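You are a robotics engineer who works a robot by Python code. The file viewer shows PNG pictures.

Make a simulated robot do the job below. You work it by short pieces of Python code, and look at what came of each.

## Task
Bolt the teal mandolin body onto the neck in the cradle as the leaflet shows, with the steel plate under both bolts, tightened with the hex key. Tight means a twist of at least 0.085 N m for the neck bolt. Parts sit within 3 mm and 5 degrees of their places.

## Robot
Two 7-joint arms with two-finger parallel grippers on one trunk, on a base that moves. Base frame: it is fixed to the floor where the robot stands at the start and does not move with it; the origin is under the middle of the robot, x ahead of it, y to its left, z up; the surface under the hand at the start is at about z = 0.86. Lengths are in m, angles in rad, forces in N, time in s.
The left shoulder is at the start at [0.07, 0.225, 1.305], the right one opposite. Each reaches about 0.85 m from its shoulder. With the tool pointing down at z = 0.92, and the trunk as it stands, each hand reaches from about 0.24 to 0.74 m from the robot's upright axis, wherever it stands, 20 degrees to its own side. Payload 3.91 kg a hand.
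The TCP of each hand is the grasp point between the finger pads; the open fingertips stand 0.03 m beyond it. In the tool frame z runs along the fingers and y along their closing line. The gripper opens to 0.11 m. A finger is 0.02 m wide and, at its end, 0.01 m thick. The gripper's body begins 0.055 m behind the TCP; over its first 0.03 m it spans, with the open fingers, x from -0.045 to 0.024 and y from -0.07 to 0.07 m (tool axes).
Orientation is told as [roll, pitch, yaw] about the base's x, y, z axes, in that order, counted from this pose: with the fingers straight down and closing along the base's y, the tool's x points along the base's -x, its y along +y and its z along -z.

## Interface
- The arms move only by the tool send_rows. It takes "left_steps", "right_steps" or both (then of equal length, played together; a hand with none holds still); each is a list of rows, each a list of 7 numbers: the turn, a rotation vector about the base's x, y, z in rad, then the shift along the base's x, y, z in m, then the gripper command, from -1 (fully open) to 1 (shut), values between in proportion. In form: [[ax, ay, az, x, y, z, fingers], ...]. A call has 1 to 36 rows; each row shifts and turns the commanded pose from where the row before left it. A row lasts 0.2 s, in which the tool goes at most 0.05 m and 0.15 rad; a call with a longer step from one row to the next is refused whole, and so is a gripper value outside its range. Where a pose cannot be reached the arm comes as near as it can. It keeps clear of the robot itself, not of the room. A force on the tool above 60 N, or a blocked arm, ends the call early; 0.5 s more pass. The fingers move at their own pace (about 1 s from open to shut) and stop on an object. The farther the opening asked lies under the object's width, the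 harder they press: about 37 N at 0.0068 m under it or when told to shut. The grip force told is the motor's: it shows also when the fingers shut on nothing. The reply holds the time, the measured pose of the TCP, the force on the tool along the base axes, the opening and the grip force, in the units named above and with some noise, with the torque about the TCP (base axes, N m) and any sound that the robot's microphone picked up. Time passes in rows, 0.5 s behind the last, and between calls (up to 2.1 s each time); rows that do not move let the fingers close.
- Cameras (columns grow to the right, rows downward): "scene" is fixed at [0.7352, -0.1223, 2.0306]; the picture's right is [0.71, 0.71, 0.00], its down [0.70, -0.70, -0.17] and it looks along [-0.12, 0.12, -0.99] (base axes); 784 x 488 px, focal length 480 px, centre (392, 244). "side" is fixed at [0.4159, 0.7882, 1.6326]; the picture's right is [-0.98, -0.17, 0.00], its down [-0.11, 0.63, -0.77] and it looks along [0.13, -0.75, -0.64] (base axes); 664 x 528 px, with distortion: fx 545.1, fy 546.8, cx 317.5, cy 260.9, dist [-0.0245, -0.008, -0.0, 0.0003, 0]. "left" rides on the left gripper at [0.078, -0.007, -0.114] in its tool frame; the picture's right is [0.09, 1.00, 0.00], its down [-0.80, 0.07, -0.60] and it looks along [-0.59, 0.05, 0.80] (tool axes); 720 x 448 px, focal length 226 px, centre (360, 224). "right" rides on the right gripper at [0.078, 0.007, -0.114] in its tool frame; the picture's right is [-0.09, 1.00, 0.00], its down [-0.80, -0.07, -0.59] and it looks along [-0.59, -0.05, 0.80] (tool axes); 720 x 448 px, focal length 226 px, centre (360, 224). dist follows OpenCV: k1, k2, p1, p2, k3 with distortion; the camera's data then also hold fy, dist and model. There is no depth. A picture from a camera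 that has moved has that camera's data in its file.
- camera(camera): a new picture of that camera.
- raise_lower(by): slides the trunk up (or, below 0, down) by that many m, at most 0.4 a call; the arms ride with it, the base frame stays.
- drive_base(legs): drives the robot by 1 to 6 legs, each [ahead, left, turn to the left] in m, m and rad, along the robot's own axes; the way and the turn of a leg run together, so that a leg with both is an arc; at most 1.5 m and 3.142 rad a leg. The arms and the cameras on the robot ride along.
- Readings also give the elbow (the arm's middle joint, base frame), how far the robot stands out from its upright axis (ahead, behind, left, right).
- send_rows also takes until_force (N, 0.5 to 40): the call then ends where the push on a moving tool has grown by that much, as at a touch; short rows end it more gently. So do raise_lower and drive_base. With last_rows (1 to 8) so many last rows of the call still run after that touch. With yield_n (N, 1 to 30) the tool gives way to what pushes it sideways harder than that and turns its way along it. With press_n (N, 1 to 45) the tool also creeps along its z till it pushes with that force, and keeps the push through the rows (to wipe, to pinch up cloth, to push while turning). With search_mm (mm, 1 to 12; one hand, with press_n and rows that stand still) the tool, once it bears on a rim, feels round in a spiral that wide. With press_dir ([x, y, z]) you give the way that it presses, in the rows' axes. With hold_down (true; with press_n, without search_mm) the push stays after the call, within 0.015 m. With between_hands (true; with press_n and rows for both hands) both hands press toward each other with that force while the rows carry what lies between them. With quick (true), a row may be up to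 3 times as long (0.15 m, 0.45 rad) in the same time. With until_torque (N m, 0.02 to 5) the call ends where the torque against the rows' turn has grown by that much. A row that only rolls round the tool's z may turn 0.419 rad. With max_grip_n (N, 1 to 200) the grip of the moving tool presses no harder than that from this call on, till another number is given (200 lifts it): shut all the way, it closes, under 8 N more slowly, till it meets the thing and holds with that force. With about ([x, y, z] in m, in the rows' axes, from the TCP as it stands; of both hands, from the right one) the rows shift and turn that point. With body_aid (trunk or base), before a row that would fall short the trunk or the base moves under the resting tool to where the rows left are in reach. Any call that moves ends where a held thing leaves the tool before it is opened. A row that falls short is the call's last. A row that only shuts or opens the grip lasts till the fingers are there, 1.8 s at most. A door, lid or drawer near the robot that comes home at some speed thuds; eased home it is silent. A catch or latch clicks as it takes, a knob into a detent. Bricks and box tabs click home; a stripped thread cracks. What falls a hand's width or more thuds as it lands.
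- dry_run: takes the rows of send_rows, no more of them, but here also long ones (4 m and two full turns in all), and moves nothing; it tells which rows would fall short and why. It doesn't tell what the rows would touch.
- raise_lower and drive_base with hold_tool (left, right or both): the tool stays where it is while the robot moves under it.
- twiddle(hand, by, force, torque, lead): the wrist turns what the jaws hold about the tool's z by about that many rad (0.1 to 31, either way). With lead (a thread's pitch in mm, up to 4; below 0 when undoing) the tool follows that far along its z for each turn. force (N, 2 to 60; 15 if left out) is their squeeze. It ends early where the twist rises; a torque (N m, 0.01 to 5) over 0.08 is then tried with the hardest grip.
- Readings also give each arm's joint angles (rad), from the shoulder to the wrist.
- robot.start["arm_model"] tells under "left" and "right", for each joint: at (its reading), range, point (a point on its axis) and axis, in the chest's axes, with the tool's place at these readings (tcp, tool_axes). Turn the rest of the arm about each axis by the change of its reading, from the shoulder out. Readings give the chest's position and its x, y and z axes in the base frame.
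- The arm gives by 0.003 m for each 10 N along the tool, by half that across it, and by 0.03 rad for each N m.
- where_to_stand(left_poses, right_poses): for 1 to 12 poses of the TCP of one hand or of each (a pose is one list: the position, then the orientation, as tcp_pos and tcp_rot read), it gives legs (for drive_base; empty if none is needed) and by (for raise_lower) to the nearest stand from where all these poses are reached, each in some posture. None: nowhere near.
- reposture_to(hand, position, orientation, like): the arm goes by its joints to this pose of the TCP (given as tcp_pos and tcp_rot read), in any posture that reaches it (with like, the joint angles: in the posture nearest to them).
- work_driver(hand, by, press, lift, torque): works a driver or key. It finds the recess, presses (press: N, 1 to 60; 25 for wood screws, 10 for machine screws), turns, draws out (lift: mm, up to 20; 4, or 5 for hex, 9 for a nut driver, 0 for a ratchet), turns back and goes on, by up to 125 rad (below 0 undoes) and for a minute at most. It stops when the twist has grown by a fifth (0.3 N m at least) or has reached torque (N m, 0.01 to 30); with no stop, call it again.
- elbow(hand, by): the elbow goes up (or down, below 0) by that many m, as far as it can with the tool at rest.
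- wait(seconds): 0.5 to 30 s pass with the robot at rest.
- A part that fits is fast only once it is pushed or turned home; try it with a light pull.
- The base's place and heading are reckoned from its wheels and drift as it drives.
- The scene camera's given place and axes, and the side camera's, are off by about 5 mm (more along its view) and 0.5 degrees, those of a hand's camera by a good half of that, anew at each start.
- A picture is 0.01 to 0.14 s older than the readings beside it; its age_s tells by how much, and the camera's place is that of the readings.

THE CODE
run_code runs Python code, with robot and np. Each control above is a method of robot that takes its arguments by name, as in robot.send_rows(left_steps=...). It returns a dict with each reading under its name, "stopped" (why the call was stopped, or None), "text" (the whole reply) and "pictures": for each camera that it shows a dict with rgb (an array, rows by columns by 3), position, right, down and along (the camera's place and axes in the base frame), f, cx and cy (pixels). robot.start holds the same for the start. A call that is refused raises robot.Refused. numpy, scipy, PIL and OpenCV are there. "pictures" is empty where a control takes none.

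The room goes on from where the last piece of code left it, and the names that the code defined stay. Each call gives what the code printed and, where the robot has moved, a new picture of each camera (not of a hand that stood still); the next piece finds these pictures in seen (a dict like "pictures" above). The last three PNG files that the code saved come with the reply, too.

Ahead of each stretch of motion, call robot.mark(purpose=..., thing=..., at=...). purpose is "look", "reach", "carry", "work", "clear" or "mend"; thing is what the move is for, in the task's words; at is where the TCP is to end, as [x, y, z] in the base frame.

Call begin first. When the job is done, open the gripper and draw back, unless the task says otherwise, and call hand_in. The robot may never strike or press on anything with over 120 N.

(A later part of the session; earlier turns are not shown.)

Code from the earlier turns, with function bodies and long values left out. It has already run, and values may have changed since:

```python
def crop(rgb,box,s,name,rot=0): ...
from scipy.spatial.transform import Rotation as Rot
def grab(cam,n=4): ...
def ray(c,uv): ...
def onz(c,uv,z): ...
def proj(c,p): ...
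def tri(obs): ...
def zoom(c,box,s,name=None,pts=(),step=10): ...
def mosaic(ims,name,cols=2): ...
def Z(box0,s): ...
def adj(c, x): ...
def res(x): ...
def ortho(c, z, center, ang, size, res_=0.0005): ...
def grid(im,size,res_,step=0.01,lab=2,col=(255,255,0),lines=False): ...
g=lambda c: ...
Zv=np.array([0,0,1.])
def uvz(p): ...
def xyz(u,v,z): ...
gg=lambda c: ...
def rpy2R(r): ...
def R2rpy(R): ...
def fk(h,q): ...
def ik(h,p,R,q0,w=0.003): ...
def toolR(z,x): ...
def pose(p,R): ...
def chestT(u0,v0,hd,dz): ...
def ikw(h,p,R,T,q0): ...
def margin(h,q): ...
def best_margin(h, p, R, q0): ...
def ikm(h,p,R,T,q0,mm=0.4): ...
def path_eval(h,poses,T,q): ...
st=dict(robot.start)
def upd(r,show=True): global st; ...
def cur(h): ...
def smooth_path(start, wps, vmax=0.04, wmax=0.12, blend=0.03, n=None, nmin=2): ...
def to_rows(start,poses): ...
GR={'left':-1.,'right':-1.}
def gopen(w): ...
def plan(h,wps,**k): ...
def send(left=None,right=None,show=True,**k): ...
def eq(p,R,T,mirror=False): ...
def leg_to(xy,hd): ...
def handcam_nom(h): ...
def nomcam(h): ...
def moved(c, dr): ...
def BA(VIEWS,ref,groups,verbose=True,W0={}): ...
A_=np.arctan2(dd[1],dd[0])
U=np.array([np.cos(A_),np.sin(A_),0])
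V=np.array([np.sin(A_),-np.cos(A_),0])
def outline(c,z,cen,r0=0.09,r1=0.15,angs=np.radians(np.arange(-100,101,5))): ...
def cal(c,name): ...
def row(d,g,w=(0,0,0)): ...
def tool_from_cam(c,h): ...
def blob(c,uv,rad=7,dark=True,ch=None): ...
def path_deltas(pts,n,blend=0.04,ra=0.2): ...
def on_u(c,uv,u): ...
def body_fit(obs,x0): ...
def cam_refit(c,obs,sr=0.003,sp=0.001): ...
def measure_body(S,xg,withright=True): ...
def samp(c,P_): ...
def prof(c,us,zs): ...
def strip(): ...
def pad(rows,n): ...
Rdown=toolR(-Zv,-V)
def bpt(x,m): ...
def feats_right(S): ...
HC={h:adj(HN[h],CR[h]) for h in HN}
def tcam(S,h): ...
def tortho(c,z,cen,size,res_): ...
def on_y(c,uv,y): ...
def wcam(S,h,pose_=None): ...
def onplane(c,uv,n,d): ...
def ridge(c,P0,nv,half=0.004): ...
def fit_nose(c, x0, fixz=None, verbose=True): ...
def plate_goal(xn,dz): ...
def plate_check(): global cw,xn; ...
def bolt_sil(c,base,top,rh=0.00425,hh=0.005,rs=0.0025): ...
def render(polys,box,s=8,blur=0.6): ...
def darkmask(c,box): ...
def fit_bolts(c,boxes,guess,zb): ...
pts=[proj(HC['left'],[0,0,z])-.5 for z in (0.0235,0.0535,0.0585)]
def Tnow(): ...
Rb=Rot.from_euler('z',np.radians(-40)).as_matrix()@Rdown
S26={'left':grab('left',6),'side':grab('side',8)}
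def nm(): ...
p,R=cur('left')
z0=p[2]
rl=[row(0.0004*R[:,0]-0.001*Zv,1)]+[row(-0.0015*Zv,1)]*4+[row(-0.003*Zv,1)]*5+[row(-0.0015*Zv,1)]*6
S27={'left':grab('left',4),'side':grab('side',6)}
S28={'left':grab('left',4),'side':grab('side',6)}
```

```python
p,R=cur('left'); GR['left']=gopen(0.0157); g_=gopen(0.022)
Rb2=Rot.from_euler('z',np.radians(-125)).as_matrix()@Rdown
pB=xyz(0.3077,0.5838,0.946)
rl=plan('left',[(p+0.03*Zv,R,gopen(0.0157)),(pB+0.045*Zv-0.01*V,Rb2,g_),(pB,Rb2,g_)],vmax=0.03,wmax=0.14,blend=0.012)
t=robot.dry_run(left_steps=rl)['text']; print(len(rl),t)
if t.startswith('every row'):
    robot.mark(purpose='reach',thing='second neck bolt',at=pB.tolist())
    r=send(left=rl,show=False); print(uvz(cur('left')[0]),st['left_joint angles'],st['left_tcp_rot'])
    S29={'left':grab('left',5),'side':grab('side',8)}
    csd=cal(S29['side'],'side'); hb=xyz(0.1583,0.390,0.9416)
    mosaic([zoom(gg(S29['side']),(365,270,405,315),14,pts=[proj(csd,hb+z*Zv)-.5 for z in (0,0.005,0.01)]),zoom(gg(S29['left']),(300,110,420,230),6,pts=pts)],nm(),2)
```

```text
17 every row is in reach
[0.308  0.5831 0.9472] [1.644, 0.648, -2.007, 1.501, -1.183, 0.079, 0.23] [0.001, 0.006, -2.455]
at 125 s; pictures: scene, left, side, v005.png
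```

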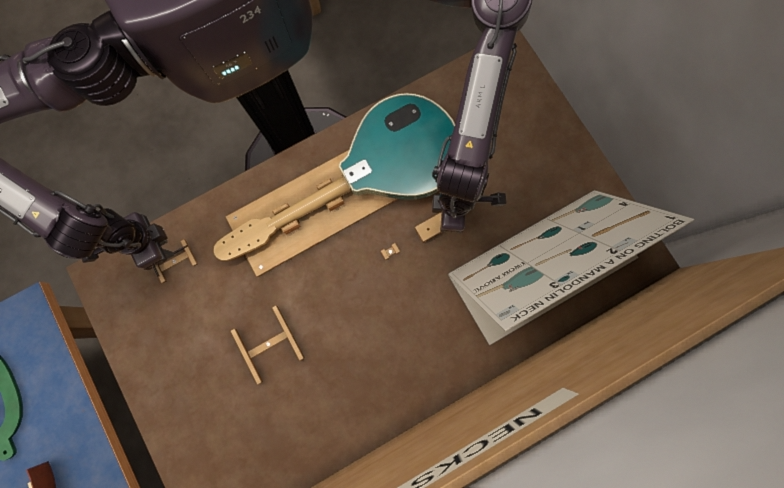

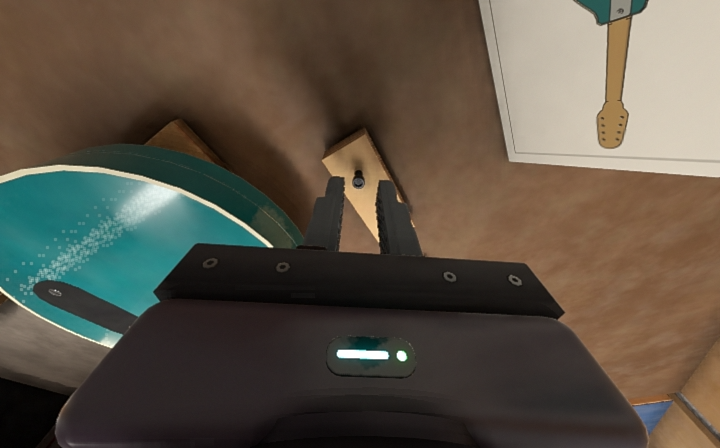

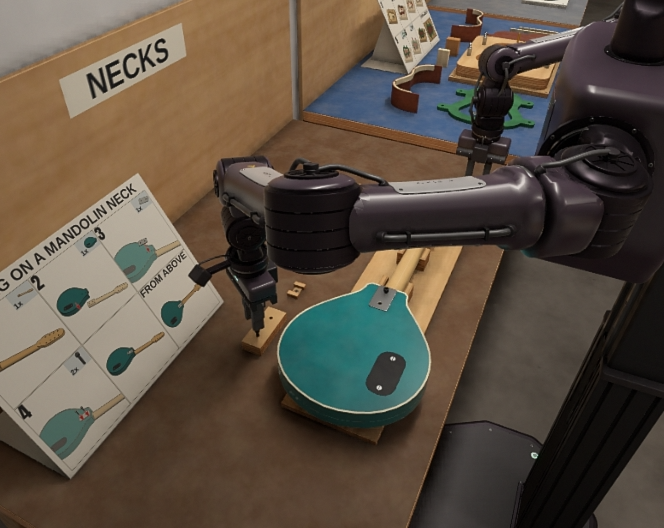

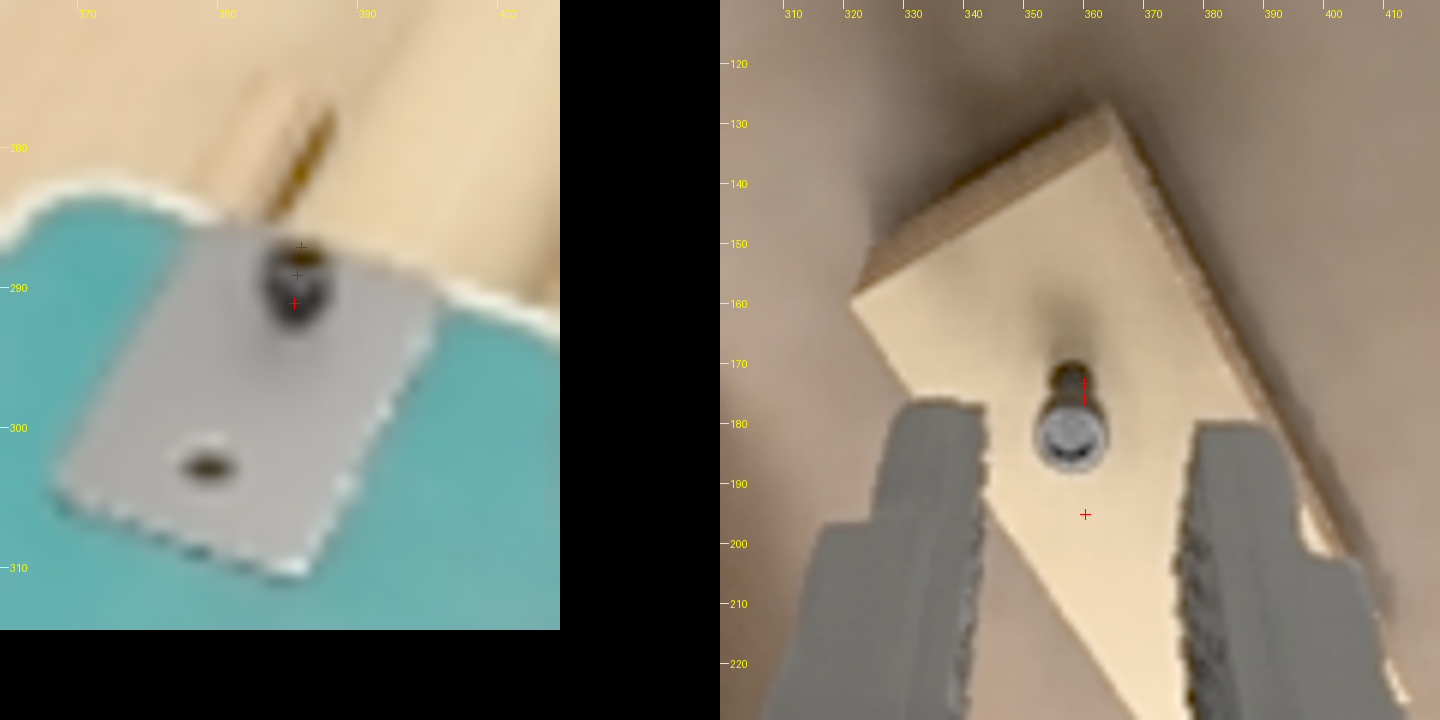

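```python
cw=wcam(S29['left'],'left'); a=Z((300-120,110),6); p,R=cur('left')
for z in (0.879,0.881): print(z,uvz(onz(cw,a(849,301),z)),uvz(onz(cw,a(1113,144),z)),uvz(onz(cw,a(1071,436),z+0.018)),uvz(onz(cw,a(1072,382),z)))
head=onz(cw,a(1071,436),0.8985); print(R.T@(head-p))
pg=head+0.0235*Zv; g_=gopen(0.018)
rl=plan('left',[(pg+0.012*Zv,Rb2,g_),(pg,Rb2,g_)],n=5,blend=0.006)
r=send(left=rl,show=False); print(uvz(cur('left')[0]),uvz(pg),st['left_tcp_rot'],st['left_contact_force'],st['left_opening'])
S30={c:grab(c,5) for c in ['left']}
zoom(gg(S30['left']),(305,130,415,230),9,nm(),pts=[proj(HC['left'],[0,0,0.0235])-.5])
```

```text
0.879 [0.3308 0.5597 0.879 ] [0.3306 0.6004 0.879 ] [0.3061 0.58   0.897 ] [0.3057 0.5798 0.879 ]
0.881 [0.3312 0.5604 0.881 ] [0.331  0.6006 0.881 ] [0.3069 0.5805 0.899 ] [0.3064 0.5803 0.881 ]
[-0.0029 -0.0015  0.0487]
[0.3062 0.5825 0.9205] [0.3067 0.5804 0.922 ] [-0.002, -0.002, -2.455] [-0.9, 0.0, -0.7] 0.0177
at 126 s; pictures: scene, left, side, v006.png
```

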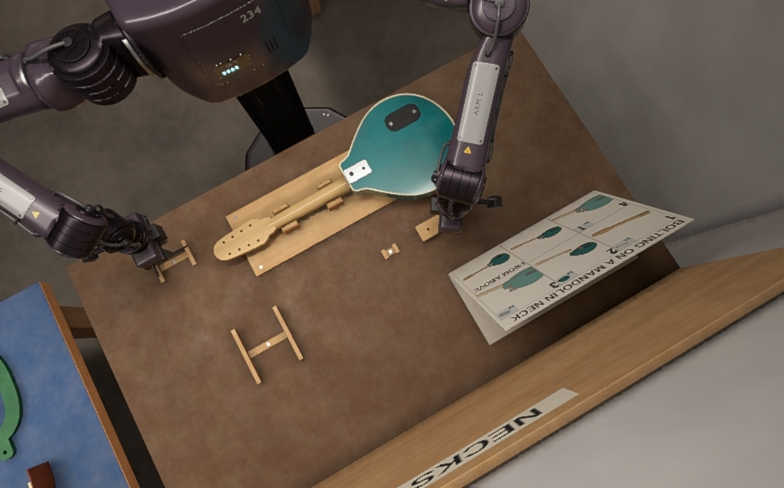

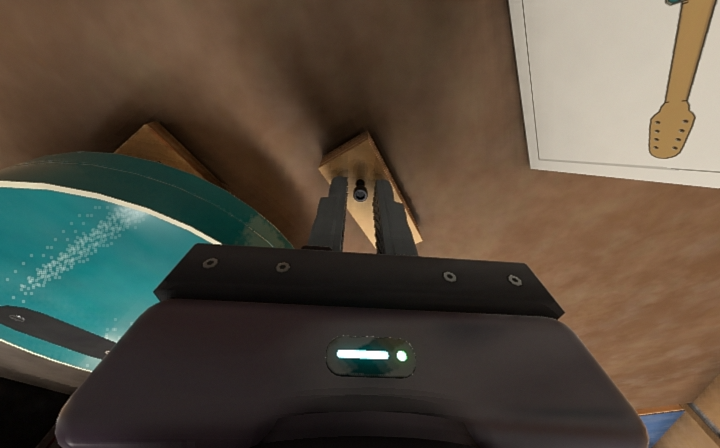

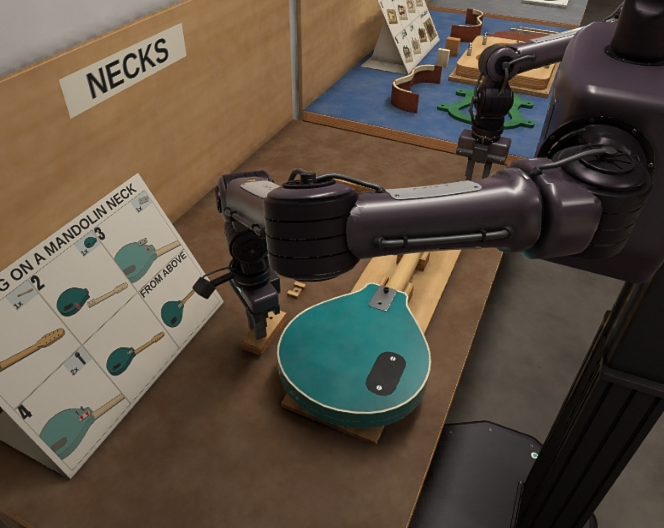

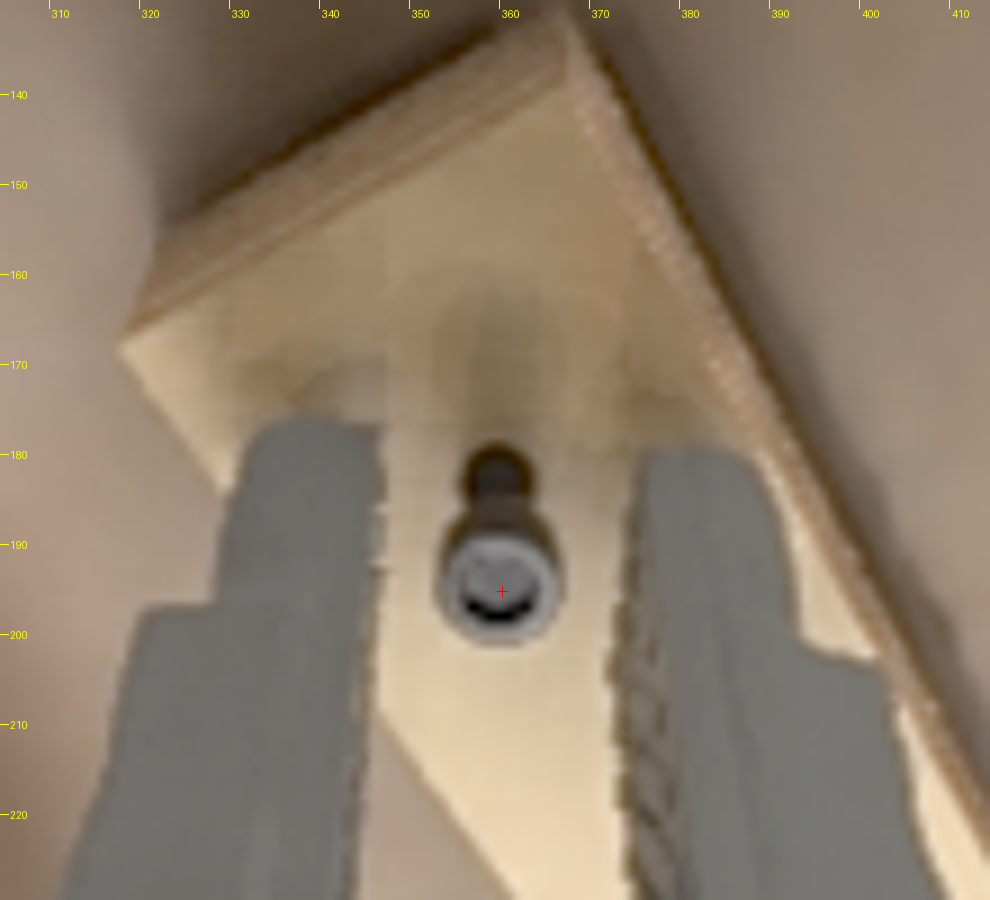

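```python
r=send(left=[row([0,0,0],1)],max_grip_n=22,show=False); print(st['left_opening'],st['left_grasp_force'],st['left_contact_force'])
p,R=cur('left'); TIP=np.array([-0.0005,0.0002,0.0585]); H2=xyz(0.1905,0.3898,0.942); pg=H2+0.009*Zv-Rb@TIP
rl=[row(z*Zv,1) for z in (0.003,0.007,0.012,0.018)]
s=(p+0.04*Zv,R,1)
rest_=to_rows(s,smooth_path(s,[(p+0.10*Zv-0.01*V,Rot.from_euler('z',0.2).as_matrix()@R,1),(pg+0.014*Zv+0.006*V,Rb,1),(pg,Rb,1)],vmax=0.028,wmax=0.13,blend=0.015))
rl+=[row(np.array(rest_[0][3:6])+np.array(rest_[1][3:6]),1,np.array(rest_[0][:3])+np.array(rest_[1][:3]))]+rest_[2:]
t=robot.dry_run(left_steps=rl)['text']; print(len(rl),t)
if t.startswith('every row') and 0.006<st['left_opening']<0.01:
    robot.mark(purpose='carry',thing='second neck bolt',at=(pg-0.033*Zv).tolist())
    r=send(left=rl,show=False); print(st['stopped'],uvz(cur('left')[0]),uvz(pg),st['left_joint angles'],st['left_tcp_rot'],st['left_opening'])
    S31={'left':grab('left',6),'side':grab('side',8)}
    mosaic([zoom(gg(S31['side']),(360,270,405,315),14),zoom(gg(S31['left']),(300,130,400,215),9,pts=pts)],nm(),2)
```

```text
0.0086 26.1 [-0.2, -0.6, 1.7]
18 every row is in reach
None [0.1906 0.388  1.0089] [0.1907 0.3893 1.0095] [1.857, 0.559, -1.991, 2.278, -1.218, 0.012, 2.524] [0.005, 0.003, -0.974] 0.0085
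at 131 s; pictures: scene, left, side, v007.png
```

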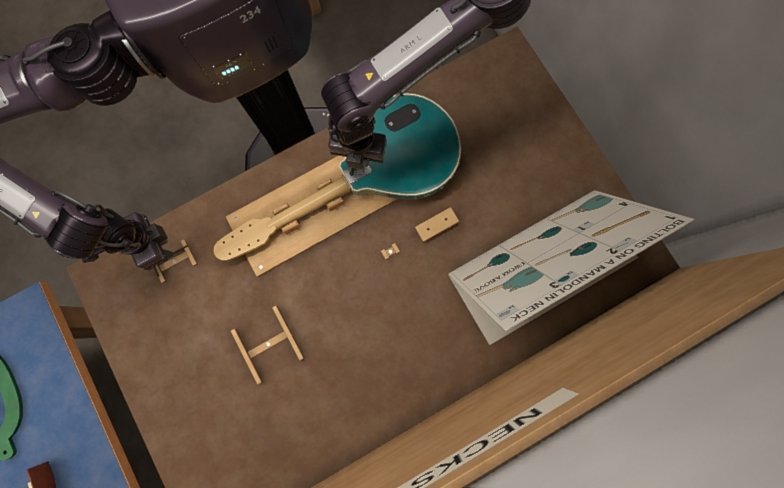

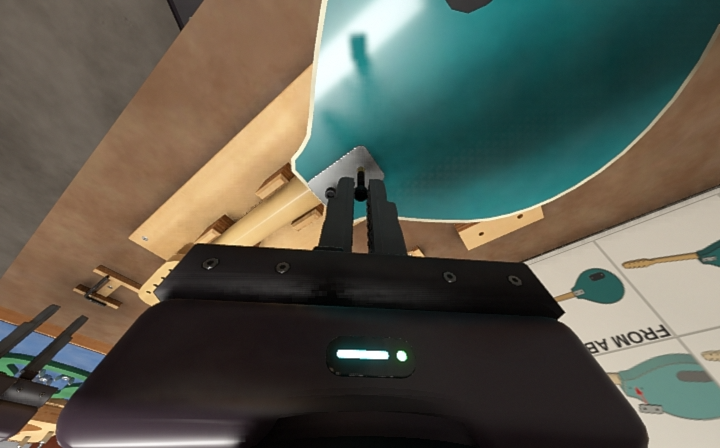

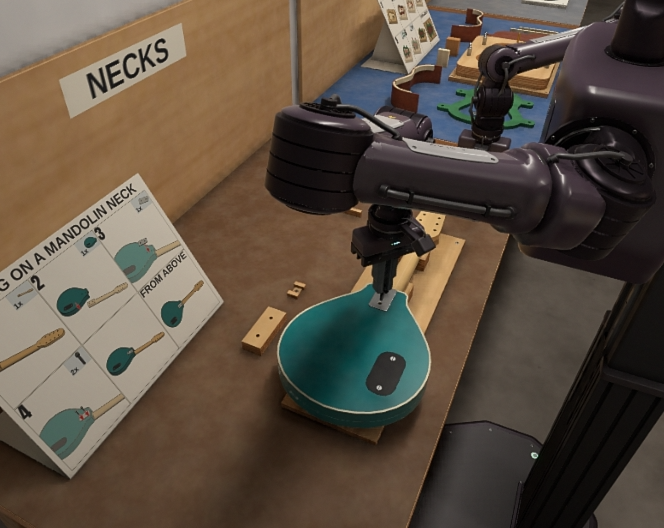

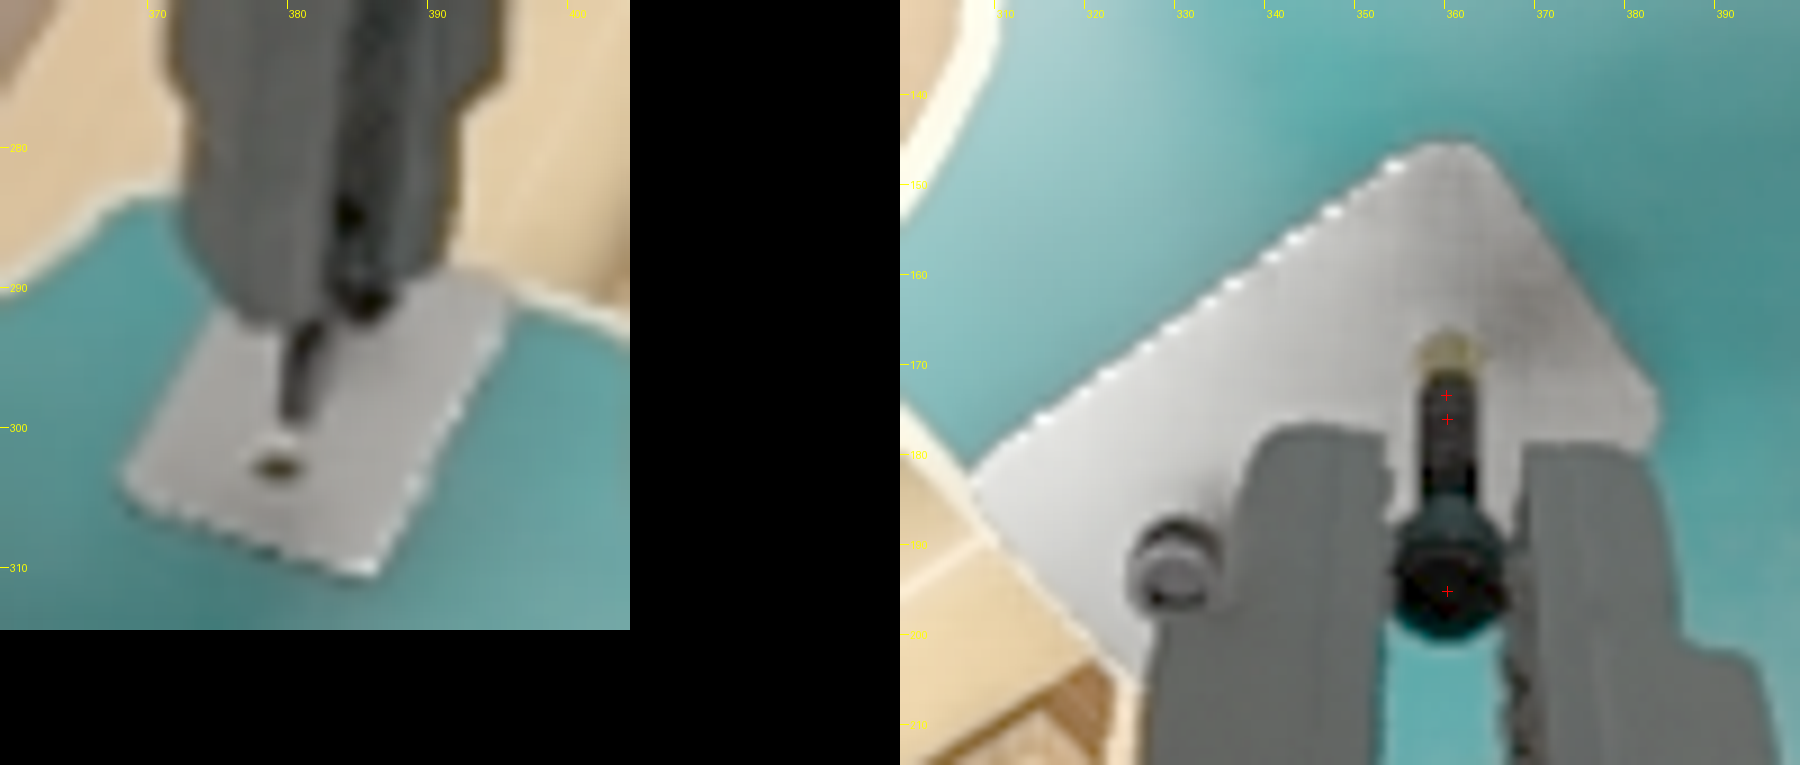

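```python
cw=wcam(S31['left'],'left'); a=Z((300-100,130),9); p,R=cur('left')
tp=onplane(HC['left'],a(1449,396),np.array([0,0,1.]),0.0585); print('tip tool',tp,'world',uvz(p+R@tp))
for z in (0.941,0.942,0.943): print(z,uvz(onz(cw,a(1450,362),z)))
xn=fit_nose(cw,np.r_[xyz(0.1585,0.390,0.9395),A_],0.002)
csd=cal(S31['side'],'side'); sd=Z((360,270),14)
hs=onz(csd,sd(277,461),0.9416); print('side hole',uvz(hs)); 
for dz in (0.007,0.0085,0.010): print(dz,uvz(onz(csd,sd(295,411),0.9416+dz)-hs))
print('head1',[uvz(onz(cw,a(1176,577),z)) for z in (0.950,0.952)])
```

```text
tip tool [-0.0001  0.0002  0.0585] world [0.191  0.3882 0.9504]
0.941 [0.1907 0.3889 0.941 ]
0.942 [0.1909 0.3886 0.942 ]
0.943 [0.1911 0.3882 0.943 ]
nose fit n=24 rms 0.28 mm [0.1579 0.3897 0.9381] heading 0.0027
side hole [0.191  0.39   0.9416]
0.007 [-0.0027 -0.0009  0.007 ]
0.0085 [-0.0012 -0.0013  0.0085]
0.01 [ 0.0003 -0.0018  0.01  ]
head1 [array([0.1597, 0.3883, 0.95  ]), array([0.1606, 0.3876, 0.952 ])]
at 131 s; pictures: none, as the robot has not moved
```

```python
d=0.0009*V
r=send(left=[row(d*0.6-0.002*Zv,1),row(d*0.4-0.003*Zv,1),row(-0.002*Zv,1),row([0,0,0],1)],show=False); print(uvz(cur('left')[0]),st['left_tcp_rot'],st['left_contact_force'])
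S32={'left':grab('left',6),'side':grab('side',8)}
mosaic([zoom(gg(S32['side']),(360,275,400,315),14),zoom(gg(S32['left']),(325,145,390,200),14)],nm(),2)
```

```text
[0.1907 0.3895 1.0028] [0.006, 0.001, -0.978] [-0.4, 0.0, 0.4]
at 132 s; pictures: scene, left, side, v008.png
```

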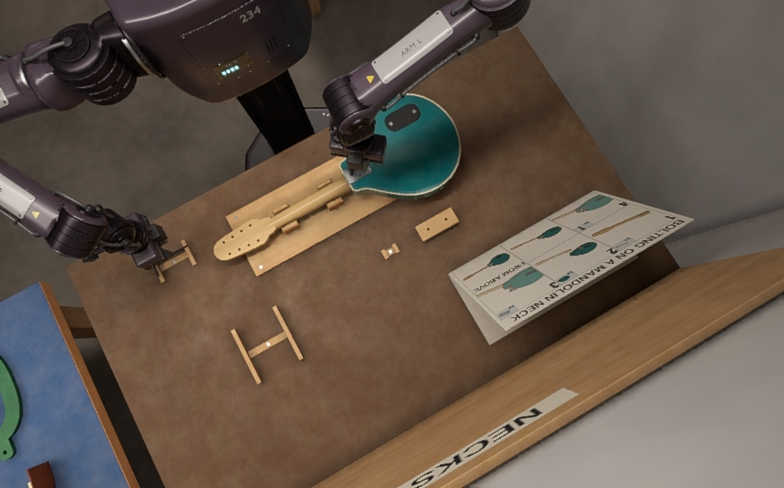

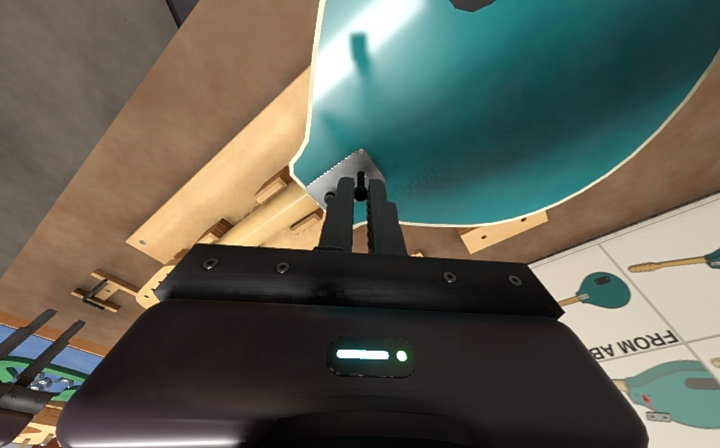

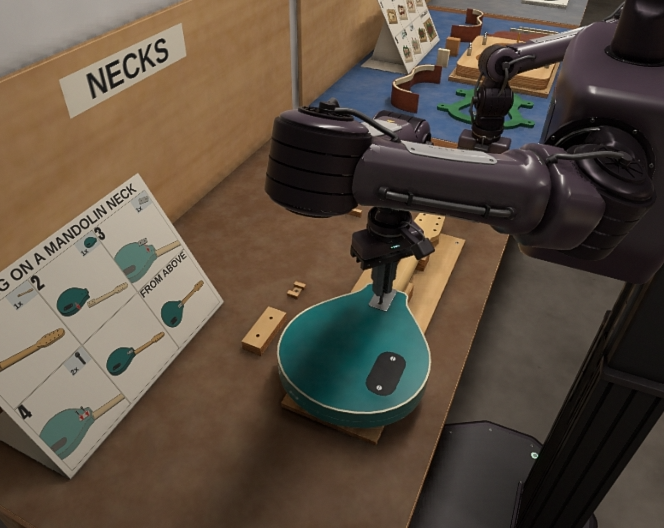

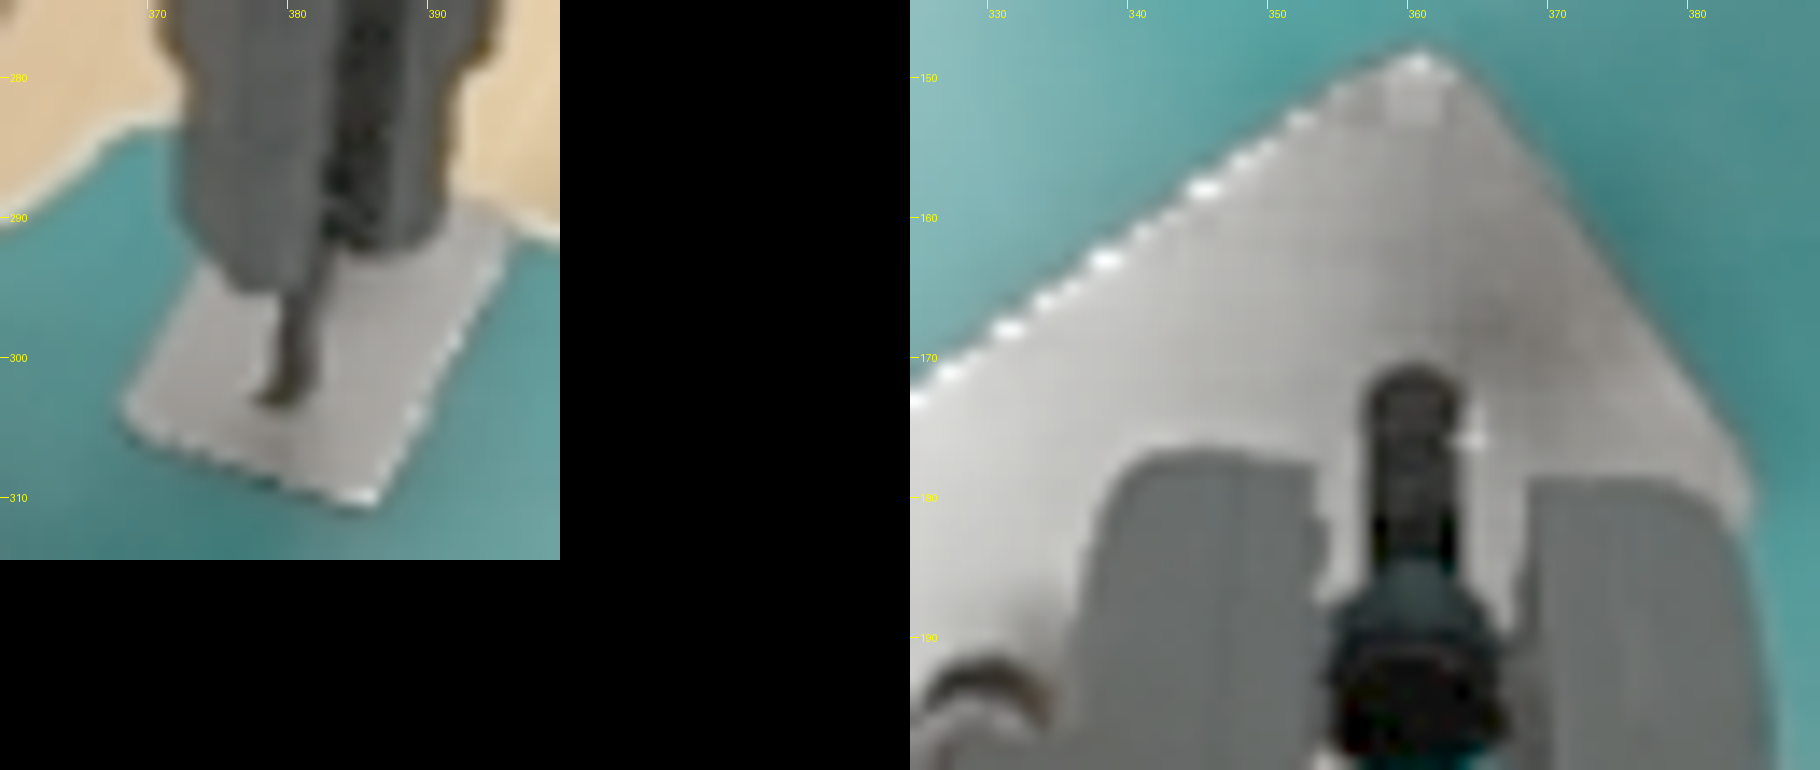

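```python
d=0.0015*V-0.0001*U
r=send(left=[row(d*0.6,1),row(d*0.4,1),row([0,0,0],1)],show=False); print(uvz(cur('left')[0]),st['left_tcp_rot'],st['left_contact_force'])
S32={'left':grab('left',6),'side':grab('side',8)}
mosaic([zoom(gg(S32['side']),(360,275,400,315),14),zoom(gg(S32['left']),(325,145,390,200),14)],nm(),2)
```

```text
[0.191  0.3913 1.0033] [0.006, 0.001, -0.978] [-0.2, 0.6, -0.1]
at 133 s; pictures: scene, side, v009.png
```

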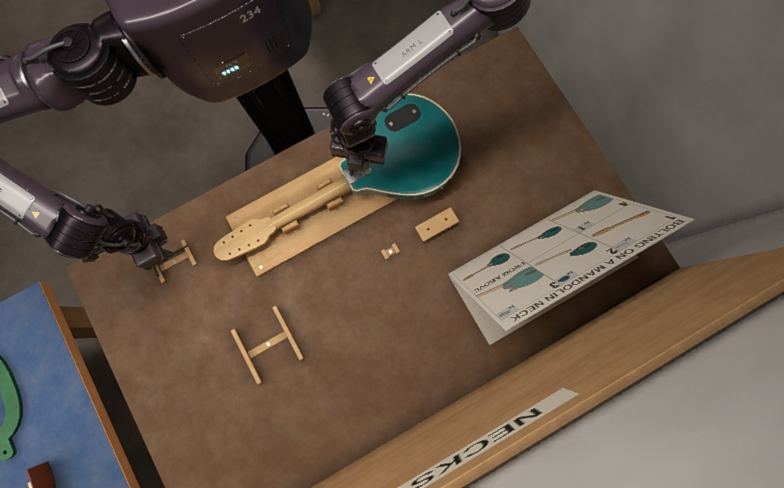

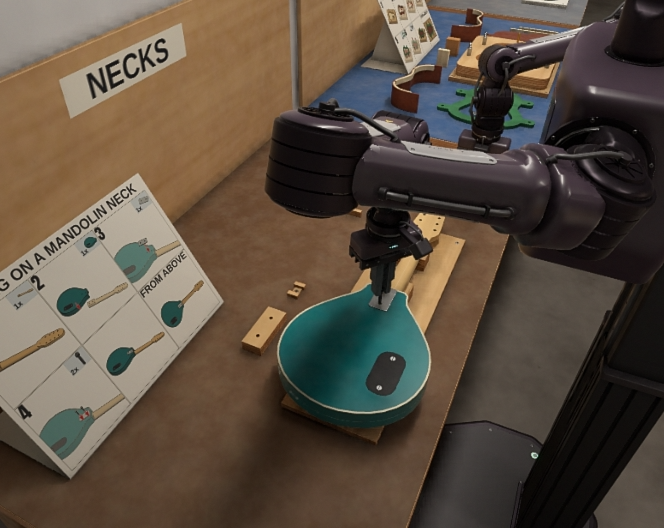

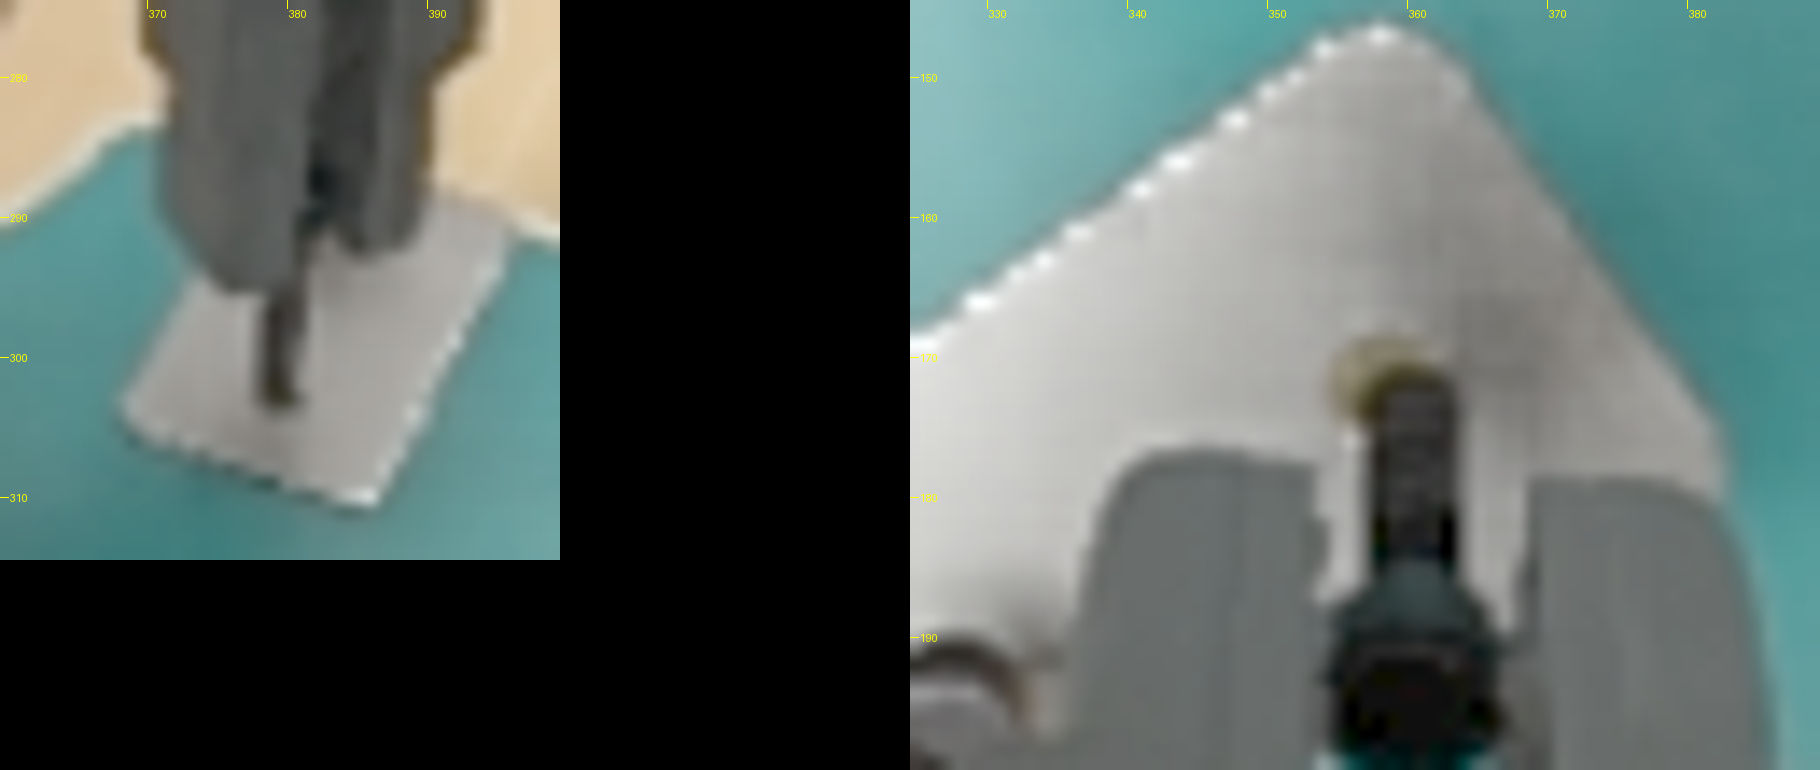

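```python
p,R=cur('left'); d=-0.0012*R[:,1]
r=send(left=[row(d*0.6,1),row(d*0.4-0.0005*Zv,1),row([0,0,0],1)],show=False); print(uvz(cur('left')[0]),st['left_tcp_rot'],st['left_contact_force'])
S32={'left':grab('left',6),'side':grab('side',8)}
mosaic([zoom(gg(S32['side']),(360,275,400,315),14),zoom(gg(S32['left']),(325,145,390,200),14)],nm(),2)
```

```text
[0.1897 0.3894 1.0024] [0.005, 0.003, -0.976] [0.0, 0.4, 0.4]
at 133 s; pictures: scene, side, v010.png
```

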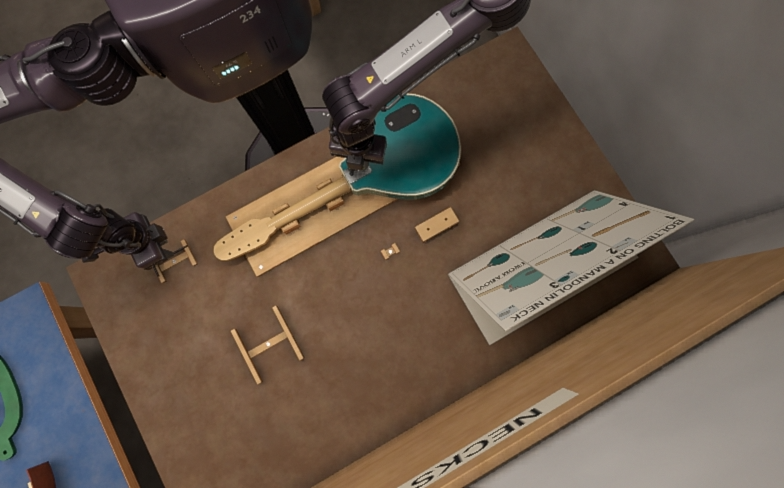

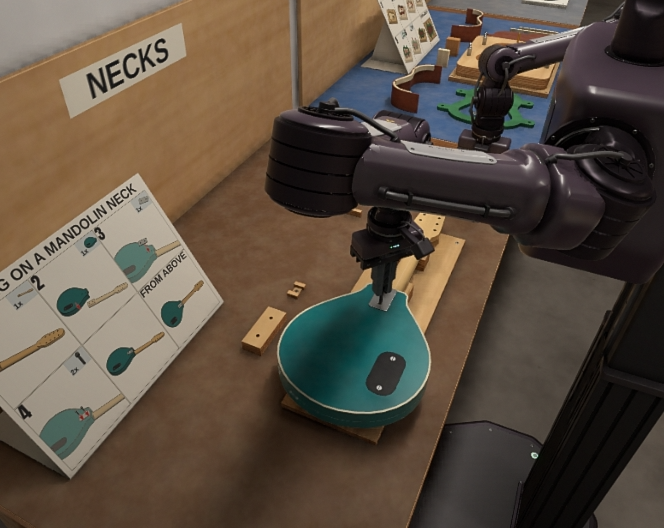

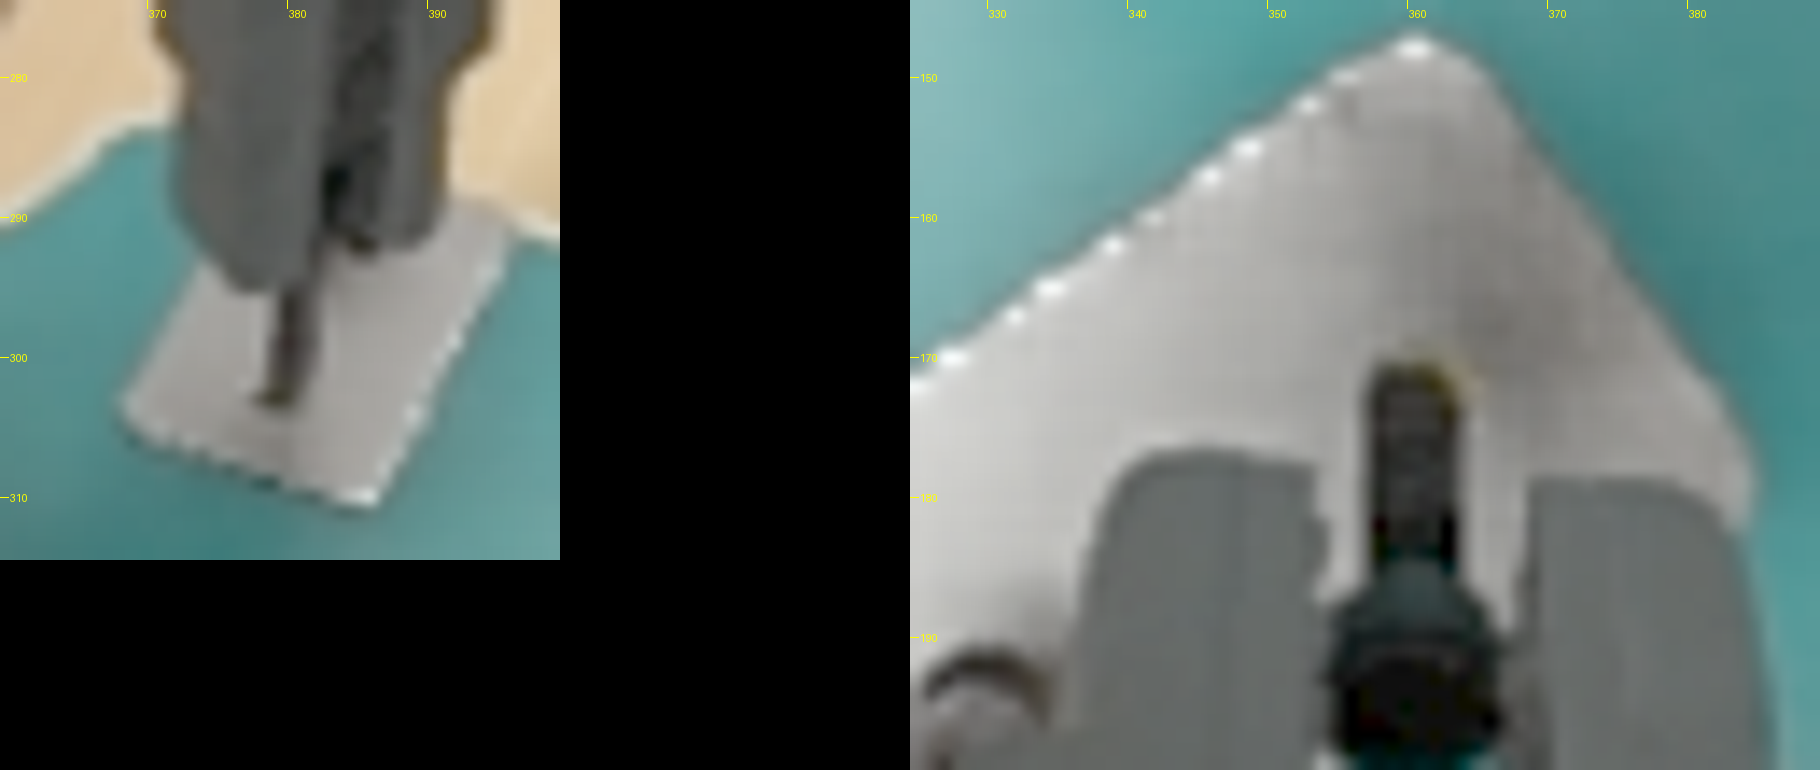

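```python
p,R=cur('left'); z0=p[2]
rl=[row(0.0004*V-0.0008*Zv,1)]+[row(-0.0012*Zv,1)]*5+[row(-0.003*Zv,1)]*5+[row(-0.0015*Zv,1)]*6
r=send(left=rl,until_force=3.5,show=False); print(st['stopped'],uvz(cur('left')[0]),z0-cur('left')[0][2],st['left_tcp_rot'],st['left_contact_force'])
S33={'left':grab('left',4),'side':grab('side',6)}
mosaic([zoom(gg(S33['side']),(360,275,400,315),14),zoom(gg(S33['left']),(315,150,395,215),11)],nm(),2)
```

```text
stopped in row 17 (left hand): the force on the tool changed by as much as was asked; the commanded pose now lies on the row's line, as far along as the tool got [0.1907 0.3913 0.9749] 0.02749999999999997 [0.004, -0.001, -0.976] [0.0, -1.8, -0.2]
at 137 s; pictures: scene, left, side, v011.png
```

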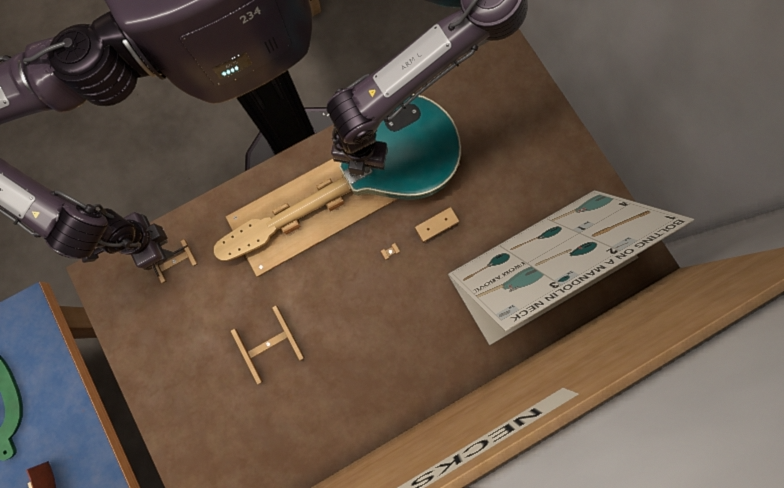

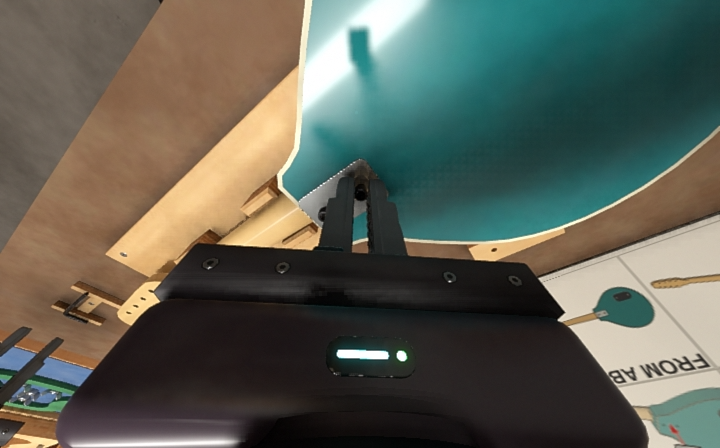

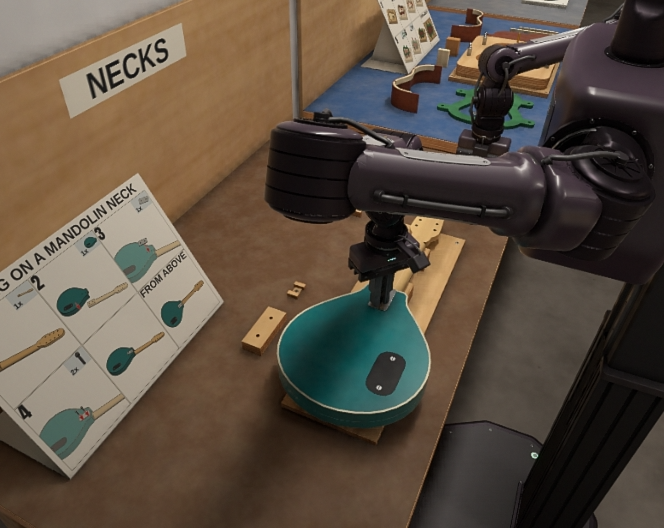

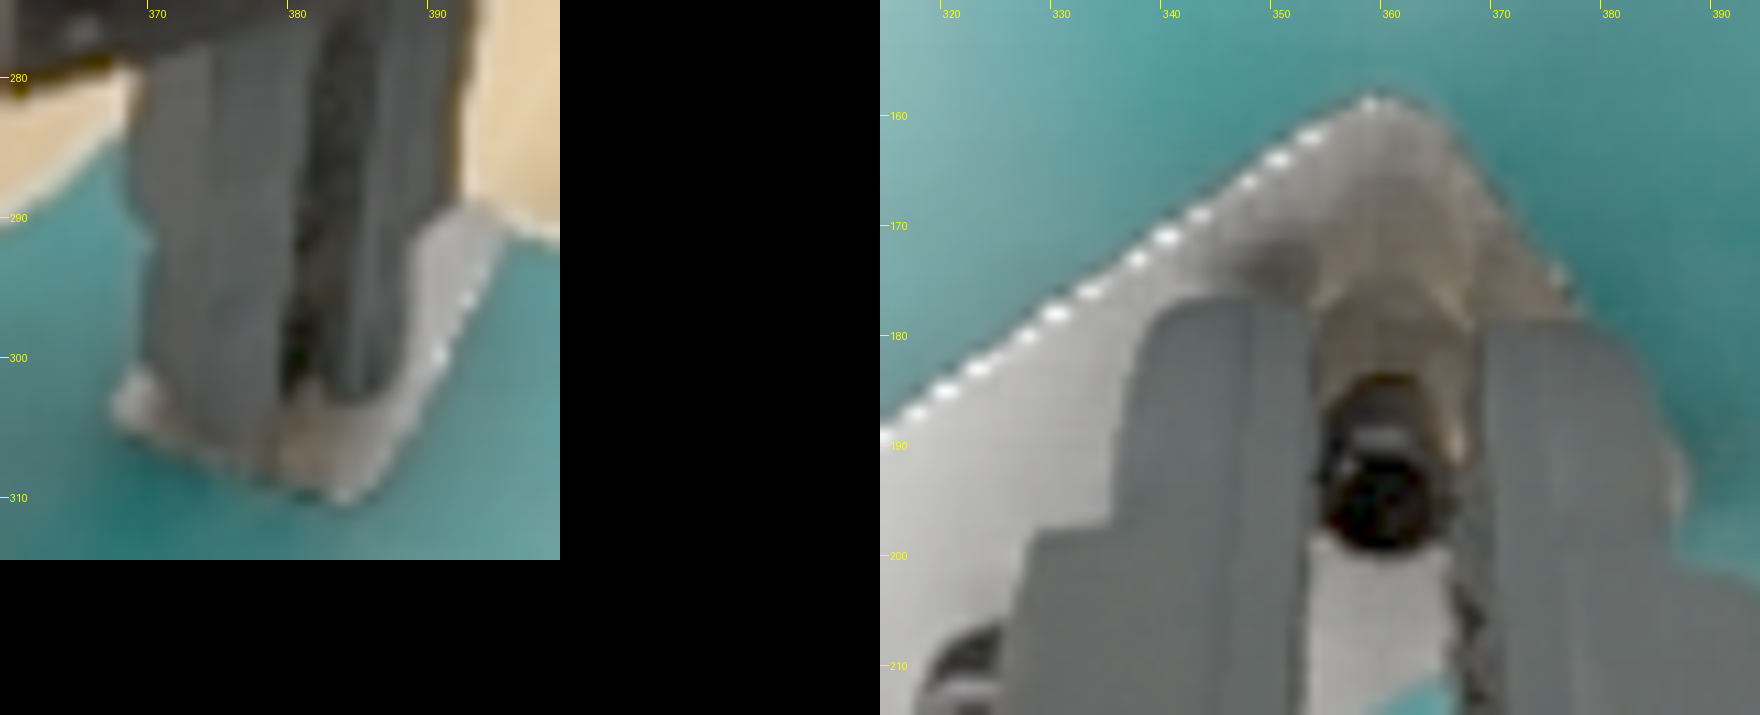

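```python
cw=wcam(S33['left'],'left'); xn=fit_nose(cw,np.r_[xyz(0.1585,0.390,0.9395),A_],0.002)
p,R=cur('left'); zt=R[:,2]
angs=[0.1,0.25]+[0.35]*14+[0.2,0.05]; print(sum(angs))
rl=[row(-0.0006*Zv,1)]+[row(zt*0.0008*a_/(2*np.pi),1,zt*a_) for a_ in angs]+[row([0,0,0],1)]*2
t=robot.dry_run(left_steps=rl)['text']; print(t)
if t.startswith('every row'):
    robot.mark(purpose='work',thing='second neck bolt',at=(p-0.0013*Zv).tolist())
    r=send(left=rl,until_torque=0.08,show=False); print(st['stopped'],uvz(cur('left')[0]),st['left_tcp_rot'],st['left_contact_force'],st.get('left_mean force'),st['left_wrist_torque'],st['left_joint angles'])
    S34={'left':grab('left',4),'side':grab('side',6)}
    mosaic([zoom(gg(S34['side']),(360,275,400,315),14),zoom(gg(S34['left']),(315,150,395,215),11)],nm(),2)
```

```text
nose fit n=27 rms 0.24 mm [0.1586 0.3909 0.9393] heading 0.0054
5.5
every row is in reach
None [0.1895 0.392  0.9729] [0.001, -0.001, -0.188] [-1.4, 1.3, 1.6] [0.04, 1.35, 1.38] [0.09, -0.02, -0.02] [2.068, 0.347, -2.349, 2.243, -0.834, 0.035, -2.922]
at 142 s; pictures: scene, left, side, v012.png
```

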